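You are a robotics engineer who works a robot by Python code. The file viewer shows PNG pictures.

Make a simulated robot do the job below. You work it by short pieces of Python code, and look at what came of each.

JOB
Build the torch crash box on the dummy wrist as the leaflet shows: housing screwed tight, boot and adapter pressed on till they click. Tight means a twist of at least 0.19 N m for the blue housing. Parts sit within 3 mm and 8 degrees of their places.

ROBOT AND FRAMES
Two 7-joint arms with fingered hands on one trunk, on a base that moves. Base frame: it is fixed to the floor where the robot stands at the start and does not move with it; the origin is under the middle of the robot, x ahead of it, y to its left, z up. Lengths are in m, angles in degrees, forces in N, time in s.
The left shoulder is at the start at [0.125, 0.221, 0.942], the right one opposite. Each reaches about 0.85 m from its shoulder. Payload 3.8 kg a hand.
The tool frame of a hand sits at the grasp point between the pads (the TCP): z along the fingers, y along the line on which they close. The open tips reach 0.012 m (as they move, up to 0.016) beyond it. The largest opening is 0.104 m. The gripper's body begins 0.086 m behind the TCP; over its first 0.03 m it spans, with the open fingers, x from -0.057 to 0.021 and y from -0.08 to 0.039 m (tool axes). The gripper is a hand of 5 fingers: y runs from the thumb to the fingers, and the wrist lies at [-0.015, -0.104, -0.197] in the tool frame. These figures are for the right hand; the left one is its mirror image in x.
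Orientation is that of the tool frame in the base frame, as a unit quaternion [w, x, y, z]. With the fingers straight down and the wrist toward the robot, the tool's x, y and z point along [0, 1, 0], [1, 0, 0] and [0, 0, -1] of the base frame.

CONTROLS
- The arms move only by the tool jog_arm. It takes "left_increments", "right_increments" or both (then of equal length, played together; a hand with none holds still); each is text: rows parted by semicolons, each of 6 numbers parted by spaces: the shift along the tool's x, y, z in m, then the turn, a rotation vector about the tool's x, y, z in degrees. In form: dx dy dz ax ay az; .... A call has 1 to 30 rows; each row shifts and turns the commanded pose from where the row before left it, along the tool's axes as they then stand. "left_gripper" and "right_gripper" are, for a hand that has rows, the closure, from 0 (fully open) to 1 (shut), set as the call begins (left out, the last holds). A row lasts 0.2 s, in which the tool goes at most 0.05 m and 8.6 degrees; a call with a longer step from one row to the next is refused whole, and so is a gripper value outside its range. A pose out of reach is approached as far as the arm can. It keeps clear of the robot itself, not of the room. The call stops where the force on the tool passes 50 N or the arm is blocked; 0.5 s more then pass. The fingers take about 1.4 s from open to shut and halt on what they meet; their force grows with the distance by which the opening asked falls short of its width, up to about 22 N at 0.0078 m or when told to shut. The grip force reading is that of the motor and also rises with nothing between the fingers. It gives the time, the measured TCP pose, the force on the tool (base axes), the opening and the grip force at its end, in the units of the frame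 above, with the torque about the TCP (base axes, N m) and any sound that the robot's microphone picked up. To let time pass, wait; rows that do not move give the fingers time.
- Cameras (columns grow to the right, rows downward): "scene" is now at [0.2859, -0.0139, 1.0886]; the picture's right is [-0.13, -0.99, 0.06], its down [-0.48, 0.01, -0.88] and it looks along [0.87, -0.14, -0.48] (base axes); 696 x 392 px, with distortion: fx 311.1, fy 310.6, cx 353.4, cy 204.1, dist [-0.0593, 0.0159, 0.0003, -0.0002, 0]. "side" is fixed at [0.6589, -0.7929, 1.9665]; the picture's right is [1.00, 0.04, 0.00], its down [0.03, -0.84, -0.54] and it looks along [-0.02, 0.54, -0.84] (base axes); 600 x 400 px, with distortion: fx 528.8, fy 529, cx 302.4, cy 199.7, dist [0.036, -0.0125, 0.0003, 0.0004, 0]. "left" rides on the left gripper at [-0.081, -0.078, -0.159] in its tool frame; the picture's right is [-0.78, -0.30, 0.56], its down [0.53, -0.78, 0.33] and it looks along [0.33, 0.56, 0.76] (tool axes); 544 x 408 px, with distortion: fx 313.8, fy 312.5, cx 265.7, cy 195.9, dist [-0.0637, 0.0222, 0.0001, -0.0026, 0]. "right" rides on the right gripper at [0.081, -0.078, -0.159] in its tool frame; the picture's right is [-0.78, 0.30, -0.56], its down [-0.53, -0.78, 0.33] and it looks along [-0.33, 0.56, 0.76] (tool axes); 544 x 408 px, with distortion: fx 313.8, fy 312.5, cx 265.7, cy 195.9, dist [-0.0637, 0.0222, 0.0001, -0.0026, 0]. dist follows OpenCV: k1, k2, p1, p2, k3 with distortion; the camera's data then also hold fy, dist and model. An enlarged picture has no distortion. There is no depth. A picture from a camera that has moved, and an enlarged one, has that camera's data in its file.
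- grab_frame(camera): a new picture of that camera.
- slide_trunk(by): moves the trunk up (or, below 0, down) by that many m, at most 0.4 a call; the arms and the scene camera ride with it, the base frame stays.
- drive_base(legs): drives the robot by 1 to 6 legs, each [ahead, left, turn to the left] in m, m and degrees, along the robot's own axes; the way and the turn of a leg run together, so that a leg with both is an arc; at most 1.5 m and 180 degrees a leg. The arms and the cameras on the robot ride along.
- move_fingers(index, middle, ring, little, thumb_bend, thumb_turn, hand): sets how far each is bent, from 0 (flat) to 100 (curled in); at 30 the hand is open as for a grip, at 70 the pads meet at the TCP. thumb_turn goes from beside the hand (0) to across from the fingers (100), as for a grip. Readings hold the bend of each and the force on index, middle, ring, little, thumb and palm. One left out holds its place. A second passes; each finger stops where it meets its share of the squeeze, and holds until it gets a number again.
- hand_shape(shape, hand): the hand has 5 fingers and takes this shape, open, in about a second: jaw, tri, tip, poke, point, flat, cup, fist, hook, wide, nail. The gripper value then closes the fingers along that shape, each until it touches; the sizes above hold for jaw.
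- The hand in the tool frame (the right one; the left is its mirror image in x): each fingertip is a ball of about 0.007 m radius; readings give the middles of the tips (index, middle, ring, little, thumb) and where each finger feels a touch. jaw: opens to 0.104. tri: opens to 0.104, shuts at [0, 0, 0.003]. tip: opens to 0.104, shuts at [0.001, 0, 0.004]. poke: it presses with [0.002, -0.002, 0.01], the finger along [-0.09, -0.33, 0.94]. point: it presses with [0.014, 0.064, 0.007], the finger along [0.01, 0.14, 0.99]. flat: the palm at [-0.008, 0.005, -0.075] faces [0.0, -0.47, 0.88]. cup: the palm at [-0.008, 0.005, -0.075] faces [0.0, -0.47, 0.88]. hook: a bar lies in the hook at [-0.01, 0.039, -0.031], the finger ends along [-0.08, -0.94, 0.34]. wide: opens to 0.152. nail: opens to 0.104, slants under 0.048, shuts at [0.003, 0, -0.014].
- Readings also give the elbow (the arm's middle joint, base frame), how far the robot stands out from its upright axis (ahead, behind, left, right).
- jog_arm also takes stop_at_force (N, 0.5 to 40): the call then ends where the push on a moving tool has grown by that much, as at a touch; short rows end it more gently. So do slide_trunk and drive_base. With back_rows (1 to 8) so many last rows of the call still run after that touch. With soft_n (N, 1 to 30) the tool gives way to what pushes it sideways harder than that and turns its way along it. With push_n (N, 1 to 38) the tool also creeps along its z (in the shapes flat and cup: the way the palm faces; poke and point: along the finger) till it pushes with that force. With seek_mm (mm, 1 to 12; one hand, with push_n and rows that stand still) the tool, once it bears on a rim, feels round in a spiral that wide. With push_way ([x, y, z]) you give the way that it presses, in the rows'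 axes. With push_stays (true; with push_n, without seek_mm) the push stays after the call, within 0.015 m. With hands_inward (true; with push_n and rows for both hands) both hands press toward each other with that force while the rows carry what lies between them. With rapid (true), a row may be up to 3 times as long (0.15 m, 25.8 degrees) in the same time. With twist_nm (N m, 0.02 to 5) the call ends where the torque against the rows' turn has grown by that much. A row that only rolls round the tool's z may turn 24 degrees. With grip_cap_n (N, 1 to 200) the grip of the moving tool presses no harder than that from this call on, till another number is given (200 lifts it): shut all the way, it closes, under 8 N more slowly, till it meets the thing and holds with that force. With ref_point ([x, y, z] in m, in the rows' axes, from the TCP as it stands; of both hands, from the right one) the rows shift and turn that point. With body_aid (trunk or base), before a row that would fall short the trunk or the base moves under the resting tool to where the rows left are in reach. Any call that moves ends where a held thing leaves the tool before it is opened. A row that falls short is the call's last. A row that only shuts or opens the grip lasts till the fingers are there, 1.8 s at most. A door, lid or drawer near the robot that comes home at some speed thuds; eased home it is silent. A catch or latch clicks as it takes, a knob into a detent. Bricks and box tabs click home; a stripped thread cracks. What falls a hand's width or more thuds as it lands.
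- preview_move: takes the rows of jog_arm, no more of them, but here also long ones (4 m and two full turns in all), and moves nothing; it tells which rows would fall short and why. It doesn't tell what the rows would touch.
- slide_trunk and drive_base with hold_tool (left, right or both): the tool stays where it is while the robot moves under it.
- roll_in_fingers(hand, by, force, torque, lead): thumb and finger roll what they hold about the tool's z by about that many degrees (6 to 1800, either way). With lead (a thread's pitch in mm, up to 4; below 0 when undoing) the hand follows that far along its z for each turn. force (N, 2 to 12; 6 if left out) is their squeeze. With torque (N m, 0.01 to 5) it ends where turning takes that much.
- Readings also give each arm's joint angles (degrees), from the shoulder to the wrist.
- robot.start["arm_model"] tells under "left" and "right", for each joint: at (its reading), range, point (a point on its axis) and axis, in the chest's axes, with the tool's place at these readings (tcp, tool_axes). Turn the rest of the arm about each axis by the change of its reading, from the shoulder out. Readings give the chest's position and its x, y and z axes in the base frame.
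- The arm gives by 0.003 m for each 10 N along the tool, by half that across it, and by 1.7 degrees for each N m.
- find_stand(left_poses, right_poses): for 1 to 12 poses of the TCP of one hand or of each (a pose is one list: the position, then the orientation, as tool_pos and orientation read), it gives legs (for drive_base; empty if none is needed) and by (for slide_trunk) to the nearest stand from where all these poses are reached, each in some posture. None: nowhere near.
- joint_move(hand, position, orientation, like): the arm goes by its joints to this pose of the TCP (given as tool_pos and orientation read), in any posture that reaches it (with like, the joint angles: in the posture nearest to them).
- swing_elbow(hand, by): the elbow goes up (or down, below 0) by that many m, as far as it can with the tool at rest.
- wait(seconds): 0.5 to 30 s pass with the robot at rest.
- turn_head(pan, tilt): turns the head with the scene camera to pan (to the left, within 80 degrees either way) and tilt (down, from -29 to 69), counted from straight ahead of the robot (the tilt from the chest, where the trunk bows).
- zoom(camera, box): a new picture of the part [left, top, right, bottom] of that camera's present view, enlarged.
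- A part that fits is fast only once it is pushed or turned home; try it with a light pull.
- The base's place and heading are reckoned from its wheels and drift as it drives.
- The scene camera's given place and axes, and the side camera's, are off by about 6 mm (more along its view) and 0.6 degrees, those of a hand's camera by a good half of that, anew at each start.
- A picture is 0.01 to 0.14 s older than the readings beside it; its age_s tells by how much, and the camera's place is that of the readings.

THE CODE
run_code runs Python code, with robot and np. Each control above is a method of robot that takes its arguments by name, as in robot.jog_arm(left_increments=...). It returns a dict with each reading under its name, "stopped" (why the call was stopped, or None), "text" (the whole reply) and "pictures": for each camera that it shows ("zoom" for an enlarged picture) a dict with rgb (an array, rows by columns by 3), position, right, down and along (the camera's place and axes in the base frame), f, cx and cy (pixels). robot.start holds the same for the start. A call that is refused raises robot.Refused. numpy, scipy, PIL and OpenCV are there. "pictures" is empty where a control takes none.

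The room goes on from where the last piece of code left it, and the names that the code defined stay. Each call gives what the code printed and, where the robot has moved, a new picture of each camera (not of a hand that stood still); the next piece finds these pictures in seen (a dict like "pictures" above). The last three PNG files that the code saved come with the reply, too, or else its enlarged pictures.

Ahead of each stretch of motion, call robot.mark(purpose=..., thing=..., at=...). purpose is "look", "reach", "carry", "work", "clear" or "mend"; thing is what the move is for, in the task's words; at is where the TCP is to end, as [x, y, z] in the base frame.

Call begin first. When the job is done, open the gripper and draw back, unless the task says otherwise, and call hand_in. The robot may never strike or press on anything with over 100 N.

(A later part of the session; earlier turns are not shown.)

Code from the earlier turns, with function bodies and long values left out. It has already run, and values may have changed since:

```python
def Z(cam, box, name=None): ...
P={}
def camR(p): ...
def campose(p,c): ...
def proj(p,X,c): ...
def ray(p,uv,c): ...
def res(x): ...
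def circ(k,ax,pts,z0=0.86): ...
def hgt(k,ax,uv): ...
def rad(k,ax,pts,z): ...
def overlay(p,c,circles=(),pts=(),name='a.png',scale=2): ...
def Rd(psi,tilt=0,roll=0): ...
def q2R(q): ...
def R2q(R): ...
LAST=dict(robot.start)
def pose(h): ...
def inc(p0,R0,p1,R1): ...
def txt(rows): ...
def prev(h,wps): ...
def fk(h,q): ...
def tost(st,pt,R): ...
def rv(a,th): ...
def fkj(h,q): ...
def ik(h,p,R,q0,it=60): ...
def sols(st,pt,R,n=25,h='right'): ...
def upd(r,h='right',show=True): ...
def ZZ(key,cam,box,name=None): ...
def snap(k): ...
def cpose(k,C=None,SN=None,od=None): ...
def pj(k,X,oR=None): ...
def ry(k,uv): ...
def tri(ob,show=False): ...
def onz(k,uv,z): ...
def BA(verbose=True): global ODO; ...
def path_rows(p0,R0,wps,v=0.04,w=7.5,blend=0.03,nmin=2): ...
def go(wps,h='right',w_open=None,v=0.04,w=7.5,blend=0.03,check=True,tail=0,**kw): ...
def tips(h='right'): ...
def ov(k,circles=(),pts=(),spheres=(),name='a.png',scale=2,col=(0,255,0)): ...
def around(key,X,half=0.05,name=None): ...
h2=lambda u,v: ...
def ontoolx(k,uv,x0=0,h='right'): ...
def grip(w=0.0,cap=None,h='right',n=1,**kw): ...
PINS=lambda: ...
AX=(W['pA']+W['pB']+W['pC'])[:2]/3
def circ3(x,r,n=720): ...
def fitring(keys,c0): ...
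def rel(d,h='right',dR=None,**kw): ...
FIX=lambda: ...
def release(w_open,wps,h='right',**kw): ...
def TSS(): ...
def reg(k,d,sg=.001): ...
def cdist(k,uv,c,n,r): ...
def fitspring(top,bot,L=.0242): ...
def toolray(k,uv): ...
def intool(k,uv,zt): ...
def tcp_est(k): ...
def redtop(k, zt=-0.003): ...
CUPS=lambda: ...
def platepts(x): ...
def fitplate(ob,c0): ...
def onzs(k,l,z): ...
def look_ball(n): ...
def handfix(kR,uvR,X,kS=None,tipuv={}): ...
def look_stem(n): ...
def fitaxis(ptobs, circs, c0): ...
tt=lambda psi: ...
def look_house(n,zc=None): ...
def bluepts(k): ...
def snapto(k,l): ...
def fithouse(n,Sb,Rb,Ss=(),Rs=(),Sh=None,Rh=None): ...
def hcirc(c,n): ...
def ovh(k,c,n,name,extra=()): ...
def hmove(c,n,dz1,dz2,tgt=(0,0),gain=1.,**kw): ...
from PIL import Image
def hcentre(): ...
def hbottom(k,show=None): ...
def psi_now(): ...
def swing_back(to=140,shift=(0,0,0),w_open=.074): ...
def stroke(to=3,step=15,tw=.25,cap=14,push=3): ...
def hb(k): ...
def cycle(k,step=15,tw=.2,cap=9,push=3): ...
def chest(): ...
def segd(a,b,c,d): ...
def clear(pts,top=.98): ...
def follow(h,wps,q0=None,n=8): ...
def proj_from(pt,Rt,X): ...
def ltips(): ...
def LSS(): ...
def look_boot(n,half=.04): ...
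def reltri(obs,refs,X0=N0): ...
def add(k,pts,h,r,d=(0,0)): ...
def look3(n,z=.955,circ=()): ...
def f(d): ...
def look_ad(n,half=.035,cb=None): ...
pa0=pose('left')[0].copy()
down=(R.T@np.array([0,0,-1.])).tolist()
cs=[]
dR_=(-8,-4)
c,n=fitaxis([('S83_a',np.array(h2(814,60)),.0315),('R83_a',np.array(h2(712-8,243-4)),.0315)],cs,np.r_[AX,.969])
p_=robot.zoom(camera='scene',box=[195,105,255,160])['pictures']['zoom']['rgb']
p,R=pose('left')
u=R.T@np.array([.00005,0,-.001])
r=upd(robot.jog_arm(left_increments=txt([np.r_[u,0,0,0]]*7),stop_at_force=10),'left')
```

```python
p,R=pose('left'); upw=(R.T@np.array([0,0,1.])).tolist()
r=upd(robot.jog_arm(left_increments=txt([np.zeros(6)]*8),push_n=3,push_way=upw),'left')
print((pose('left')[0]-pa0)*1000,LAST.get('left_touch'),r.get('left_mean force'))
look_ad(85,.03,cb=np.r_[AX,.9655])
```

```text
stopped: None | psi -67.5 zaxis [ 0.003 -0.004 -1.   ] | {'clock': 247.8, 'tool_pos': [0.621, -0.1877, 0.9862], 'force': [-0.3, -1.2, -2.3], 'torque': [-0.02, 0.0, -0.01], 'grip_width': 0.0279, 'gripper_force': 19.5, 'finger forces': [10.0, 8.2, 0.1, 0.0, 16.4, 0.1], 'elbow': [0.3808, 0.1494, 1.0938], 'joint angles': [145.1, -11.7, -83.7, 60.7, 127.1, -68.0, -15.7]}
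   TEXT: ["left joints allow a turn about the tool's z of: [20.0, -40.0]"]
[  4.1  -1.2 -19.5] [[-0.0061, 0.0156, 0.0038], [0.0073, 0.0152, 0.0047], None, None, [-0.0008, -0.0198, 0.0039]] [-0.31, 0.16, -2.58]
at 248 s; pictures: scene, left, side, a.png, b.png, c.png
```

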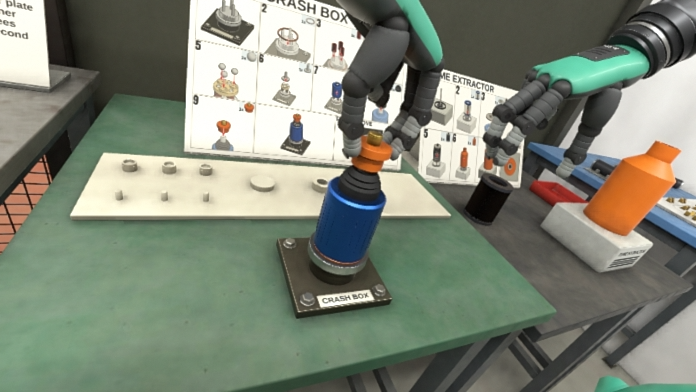

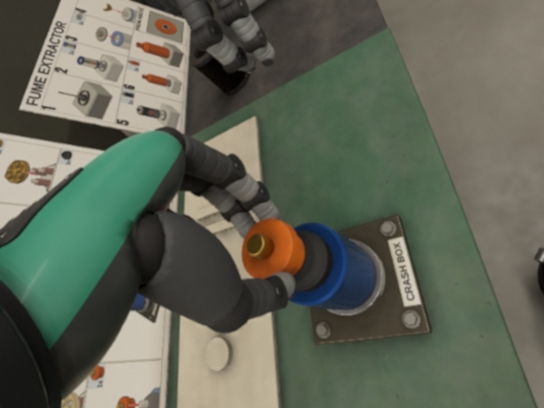

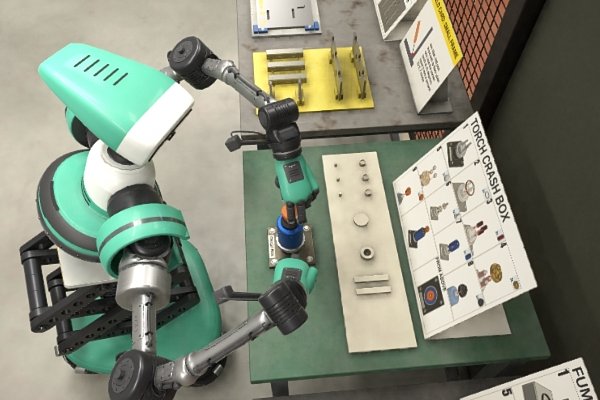

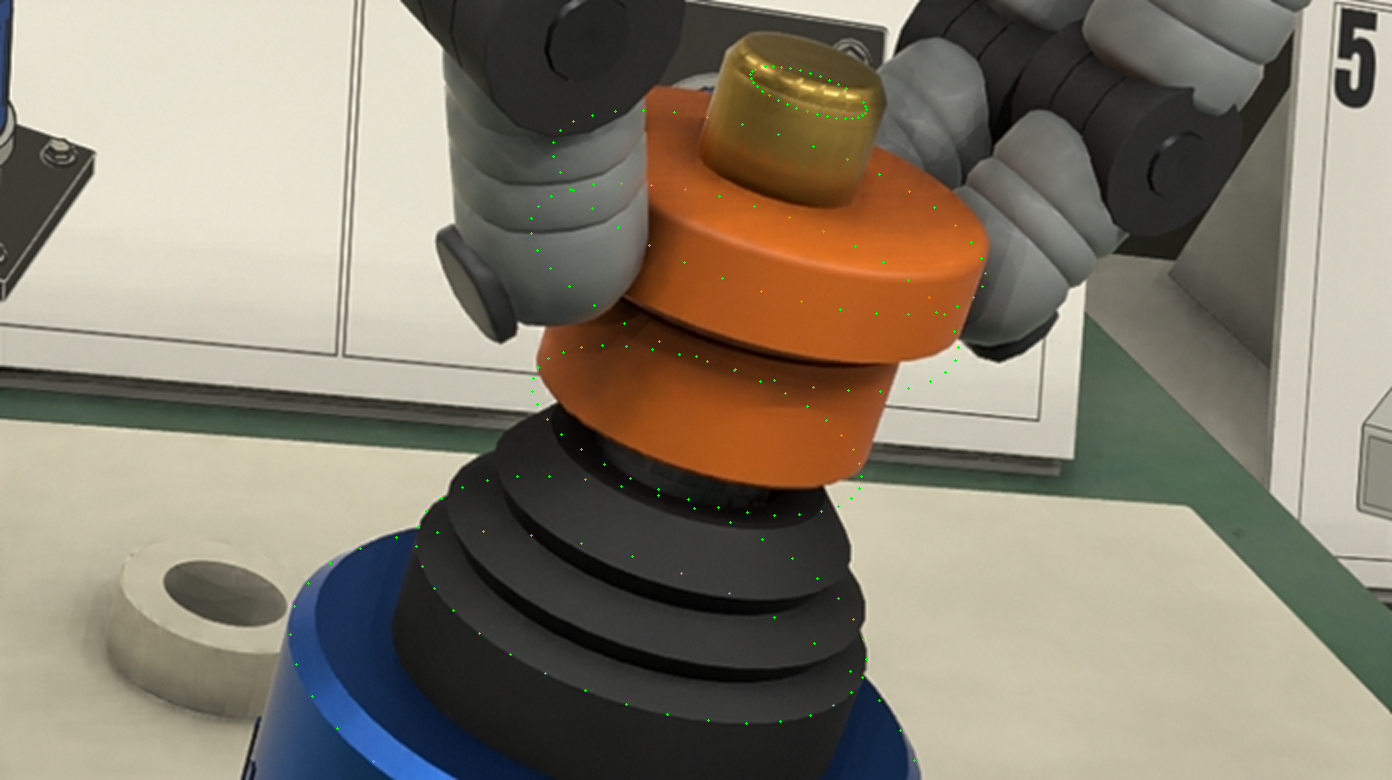

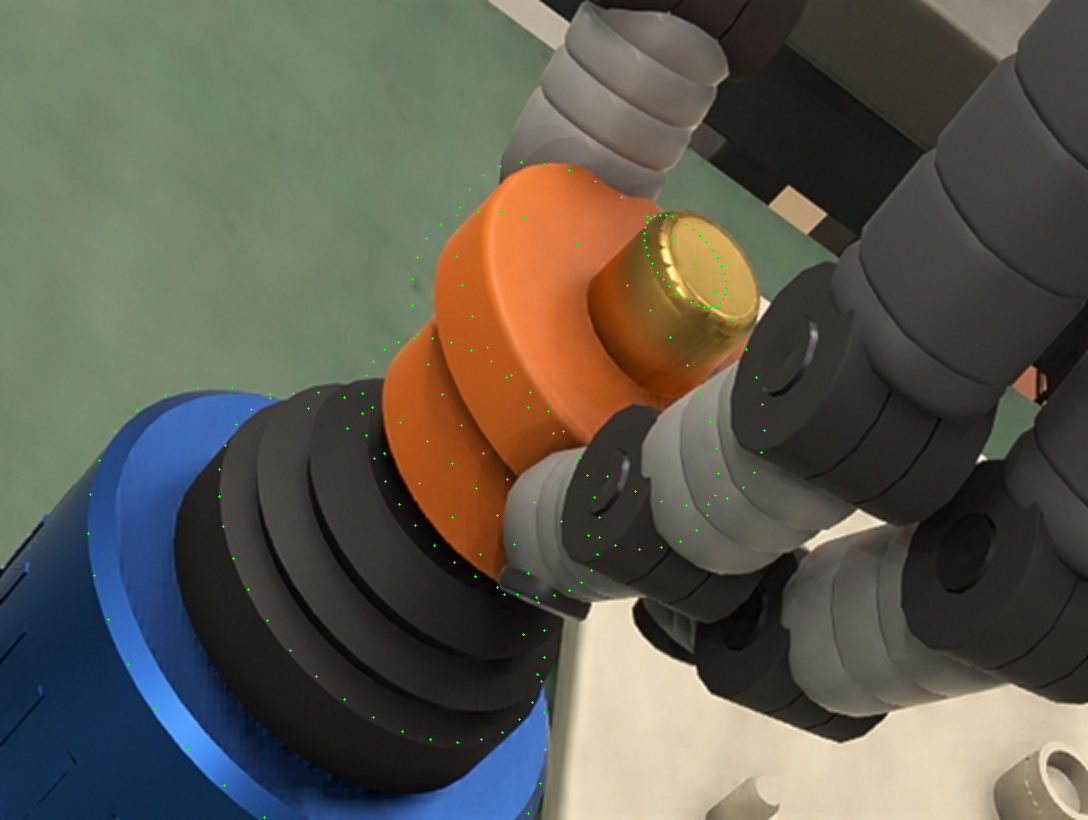

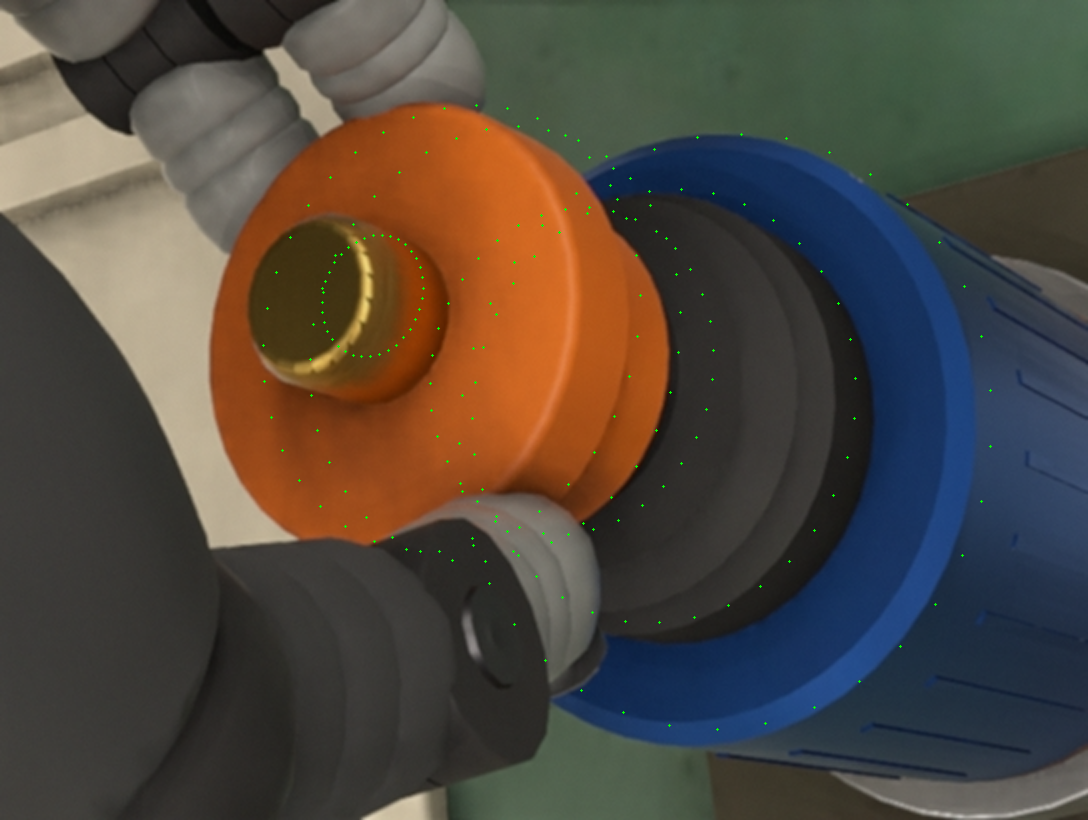

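```python
p,R=pose('left'); E=np.array([.54,.03,1.06])
wps=[(np.r_[p[:2],1.035],R),(E,Rd(-50))]
rows=[np.zeros(6)]+path_rows(p,R,wps,v=.035,blend=.015)
t=robot.preview_move(left_increments=txt(rows))['text']; print(t.split('\n')[0]); assert t.startswith('every')
robot.mark(purpose='clear',thing='orange adapter',at=E.tolist())
release(.09,wps,h='left',v=.035,blend=.015)
cb=np.r_[AX,.967]
cc=[(*cb,.015),(*AX,.981,.019),(*AX,.988,.019),(*AX,.9985,.005),(*AX,.9485,.021),(*AX,.9395,.021),(*AX,.9373,.0298),(*AX,.8683,.0298)]
around('S86_a',[*AX,.965],.045); ov('S86_a',cc,[],[],'a.png')
around('R86_a',[*AX,.95],.06); ov('R86_a',cc,[],[],'b.png')
around('S86_b',[*AX,.91],.11); ov('S86_b',[],[],[],'c.png')
```

```text
every row is in reach
stopped: None | psi -50.2 zaxis [ 0.006  0.002 -1.   ] | {'clock': 251.7, 'tool_pos': [0.5377, 0.0311, 1.0612], 'force': [0.6, -0.2, -0.5], 'torque': [0.0, -0.05, 0.05], 'grip_width': 0.0892, 'gripper_force': 0.1, 'finger forces': [0.1, 0.0, 0.1, 0.1, 0.0, 0.0], 'elbow': [0.2693, 0.3224, 1.1148], 'joint angles': [151.6, 29.4, -81.7, 91.9, 128.0, -76.1, -2.3]}
   TEXT: ["left joints allow a turn about the tool's z of: [80.0, -110.0]"]
at 252 s; pictures: scene, left, side, a.png, b.png, c.png
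```

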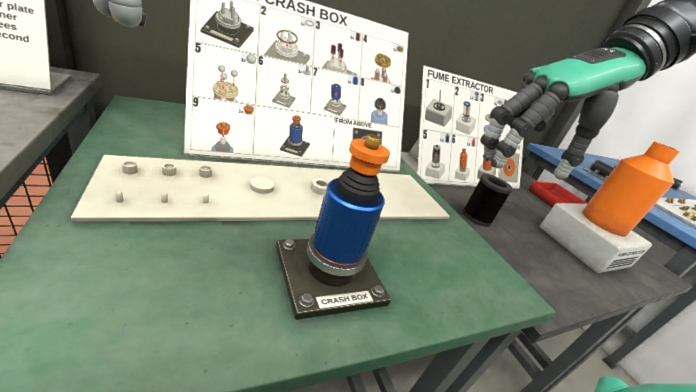

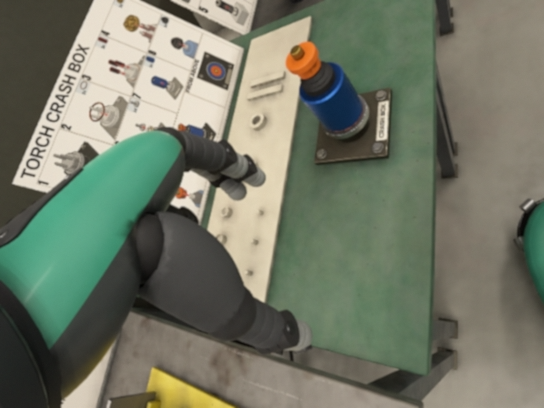

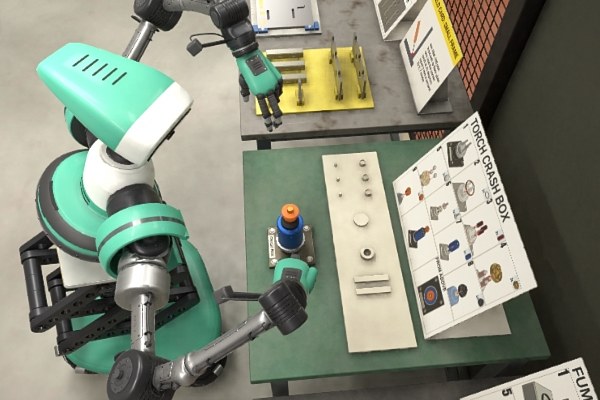

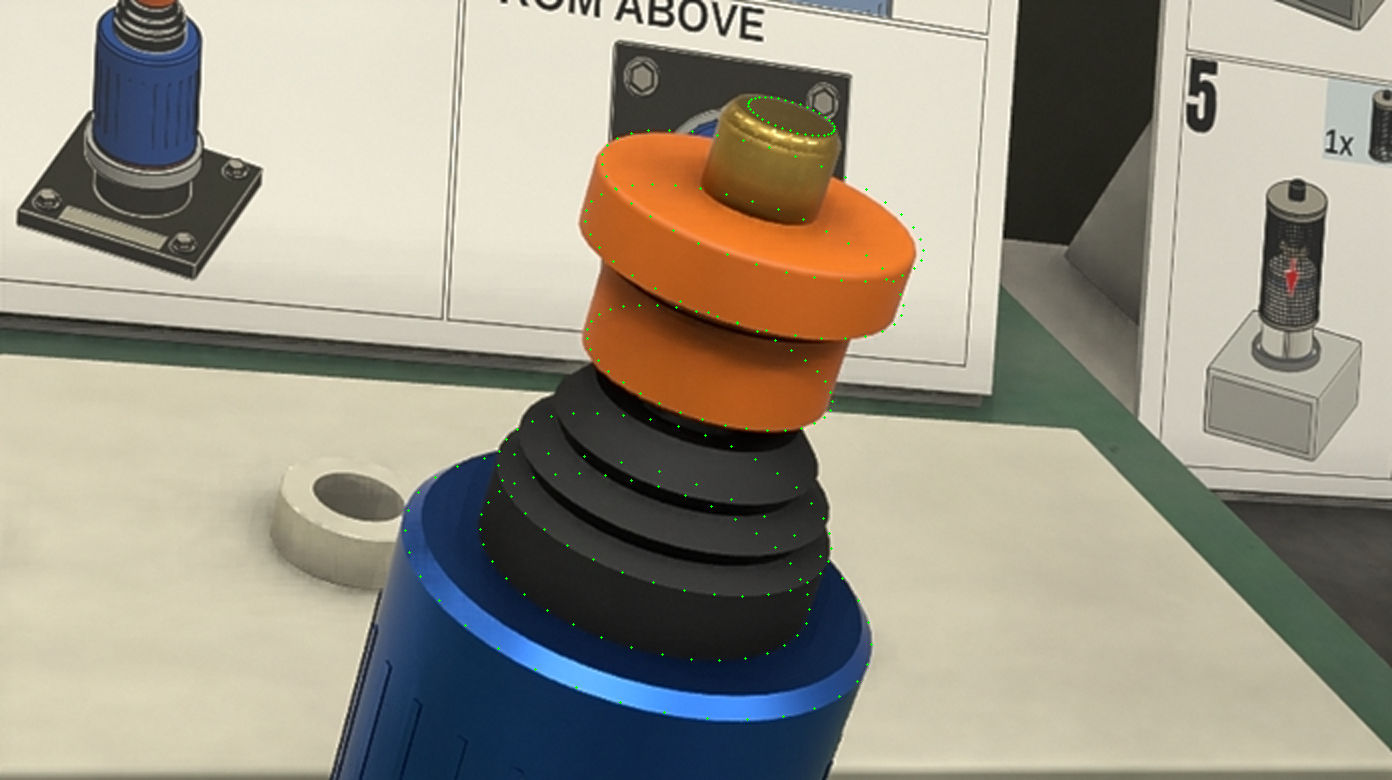

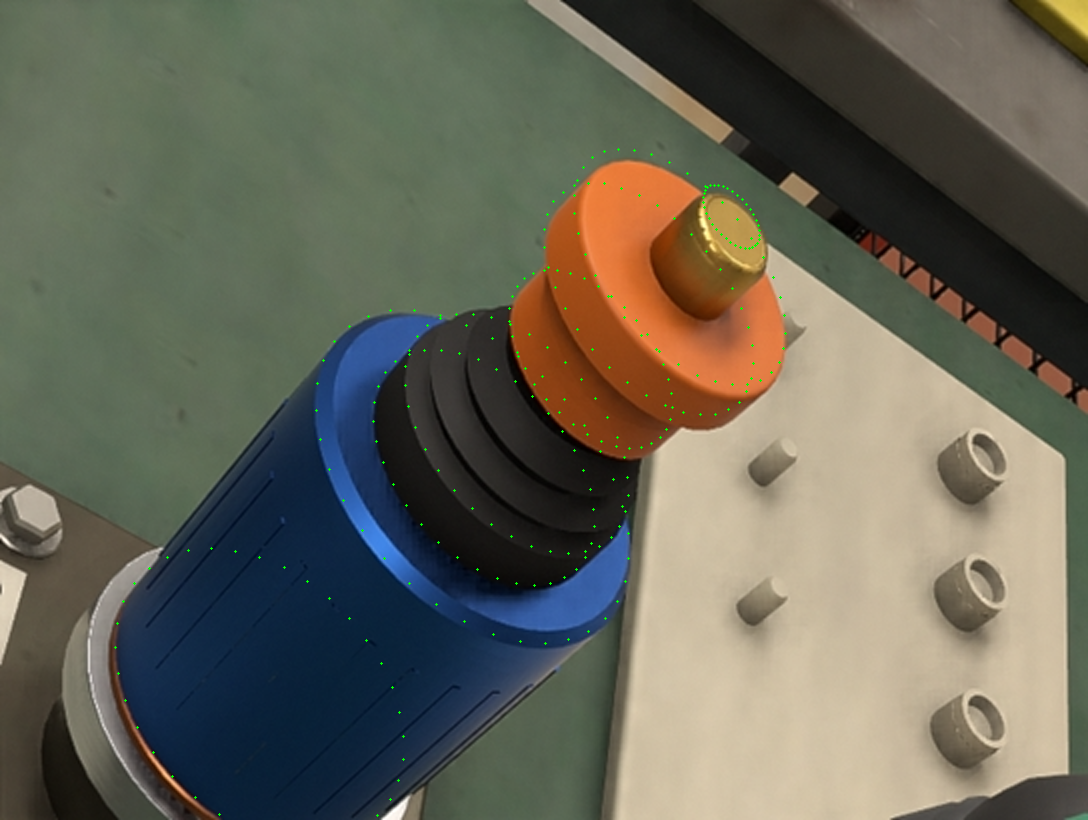

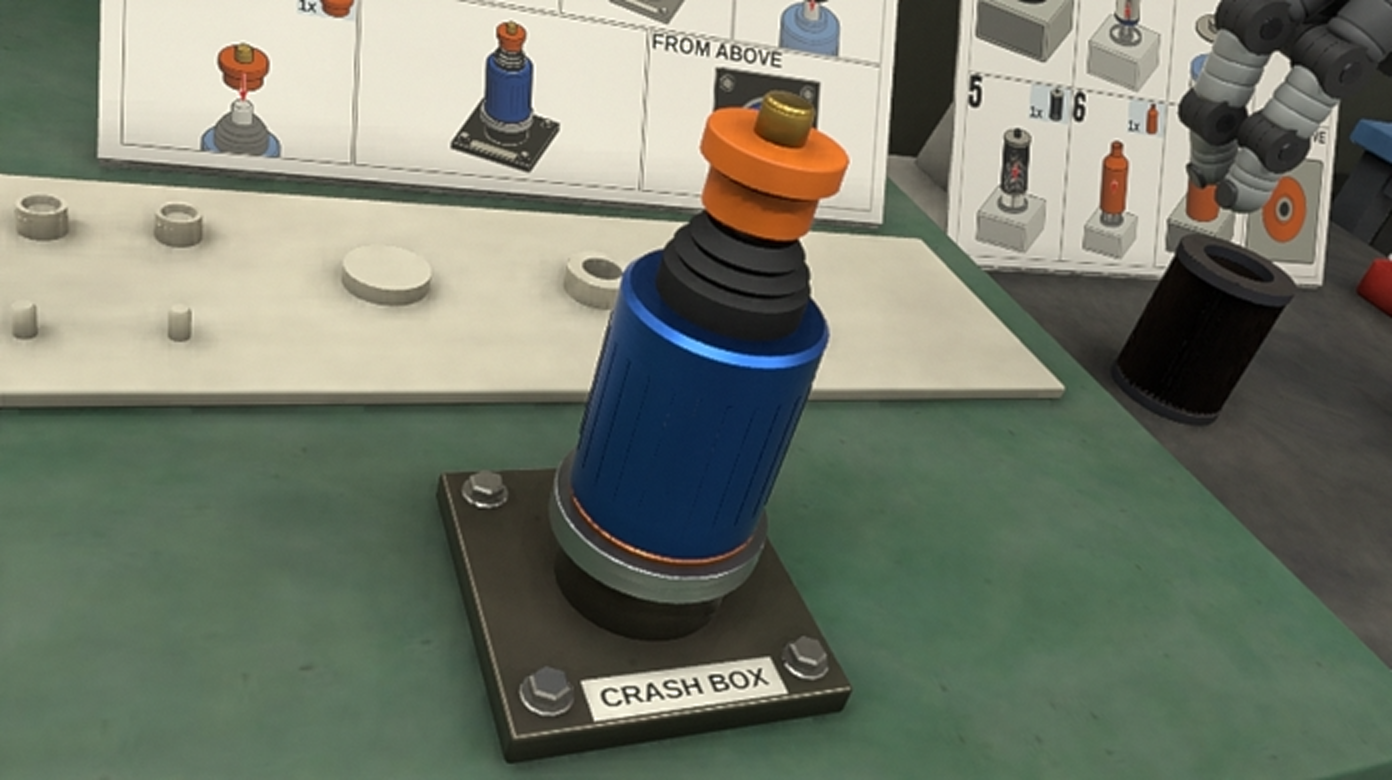

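```python
hb('S87_a')
Image.fromarray(np.vstack([P['S67_a']['rgb'],P['S87_a']['rgb']])).save('a.png')
s0=robot.start['pictures']['side']['rgb']; s1=robot.grab_frame(camera='side')['pictures']['side']['rgb']
Image.fromarray(np.vstack([s0,s1])).resize((1050,1400),Image.LANCZOS).save('b.png')
```

```text
bottom 0.8684
at 252 s; pictures: a.png, b.png
```

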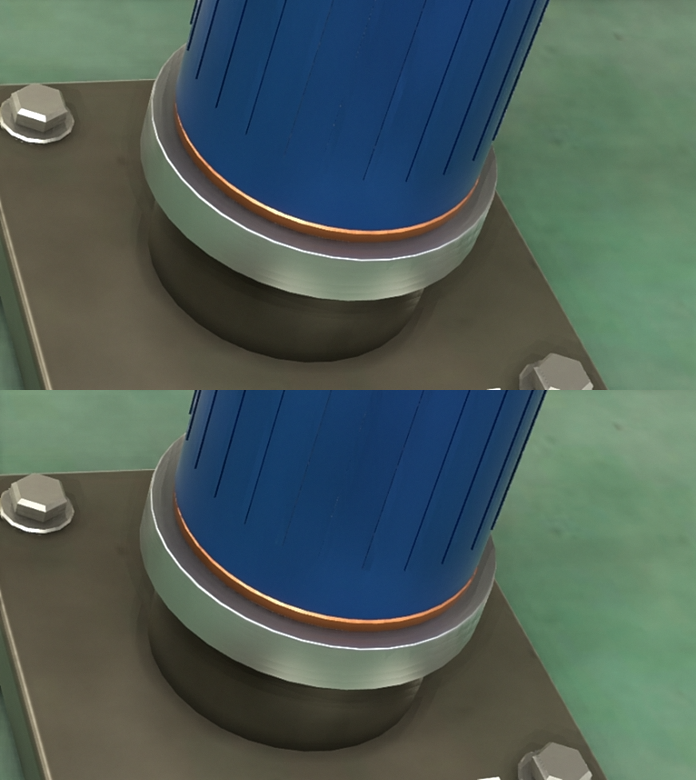

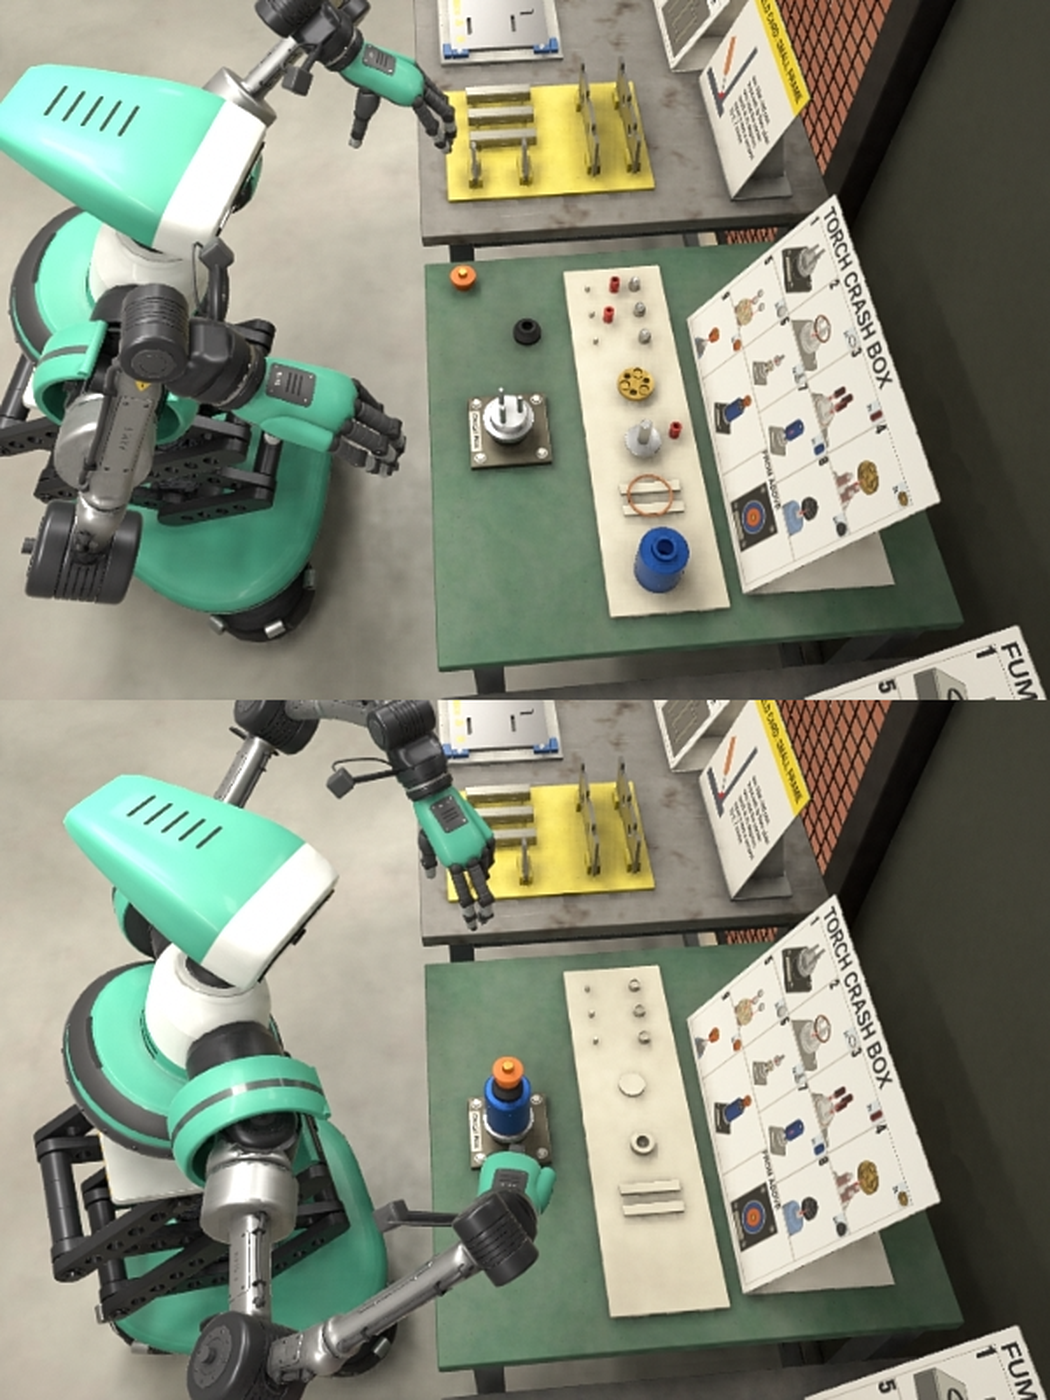

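Request:
hand_in()

```text
Handed in.
```

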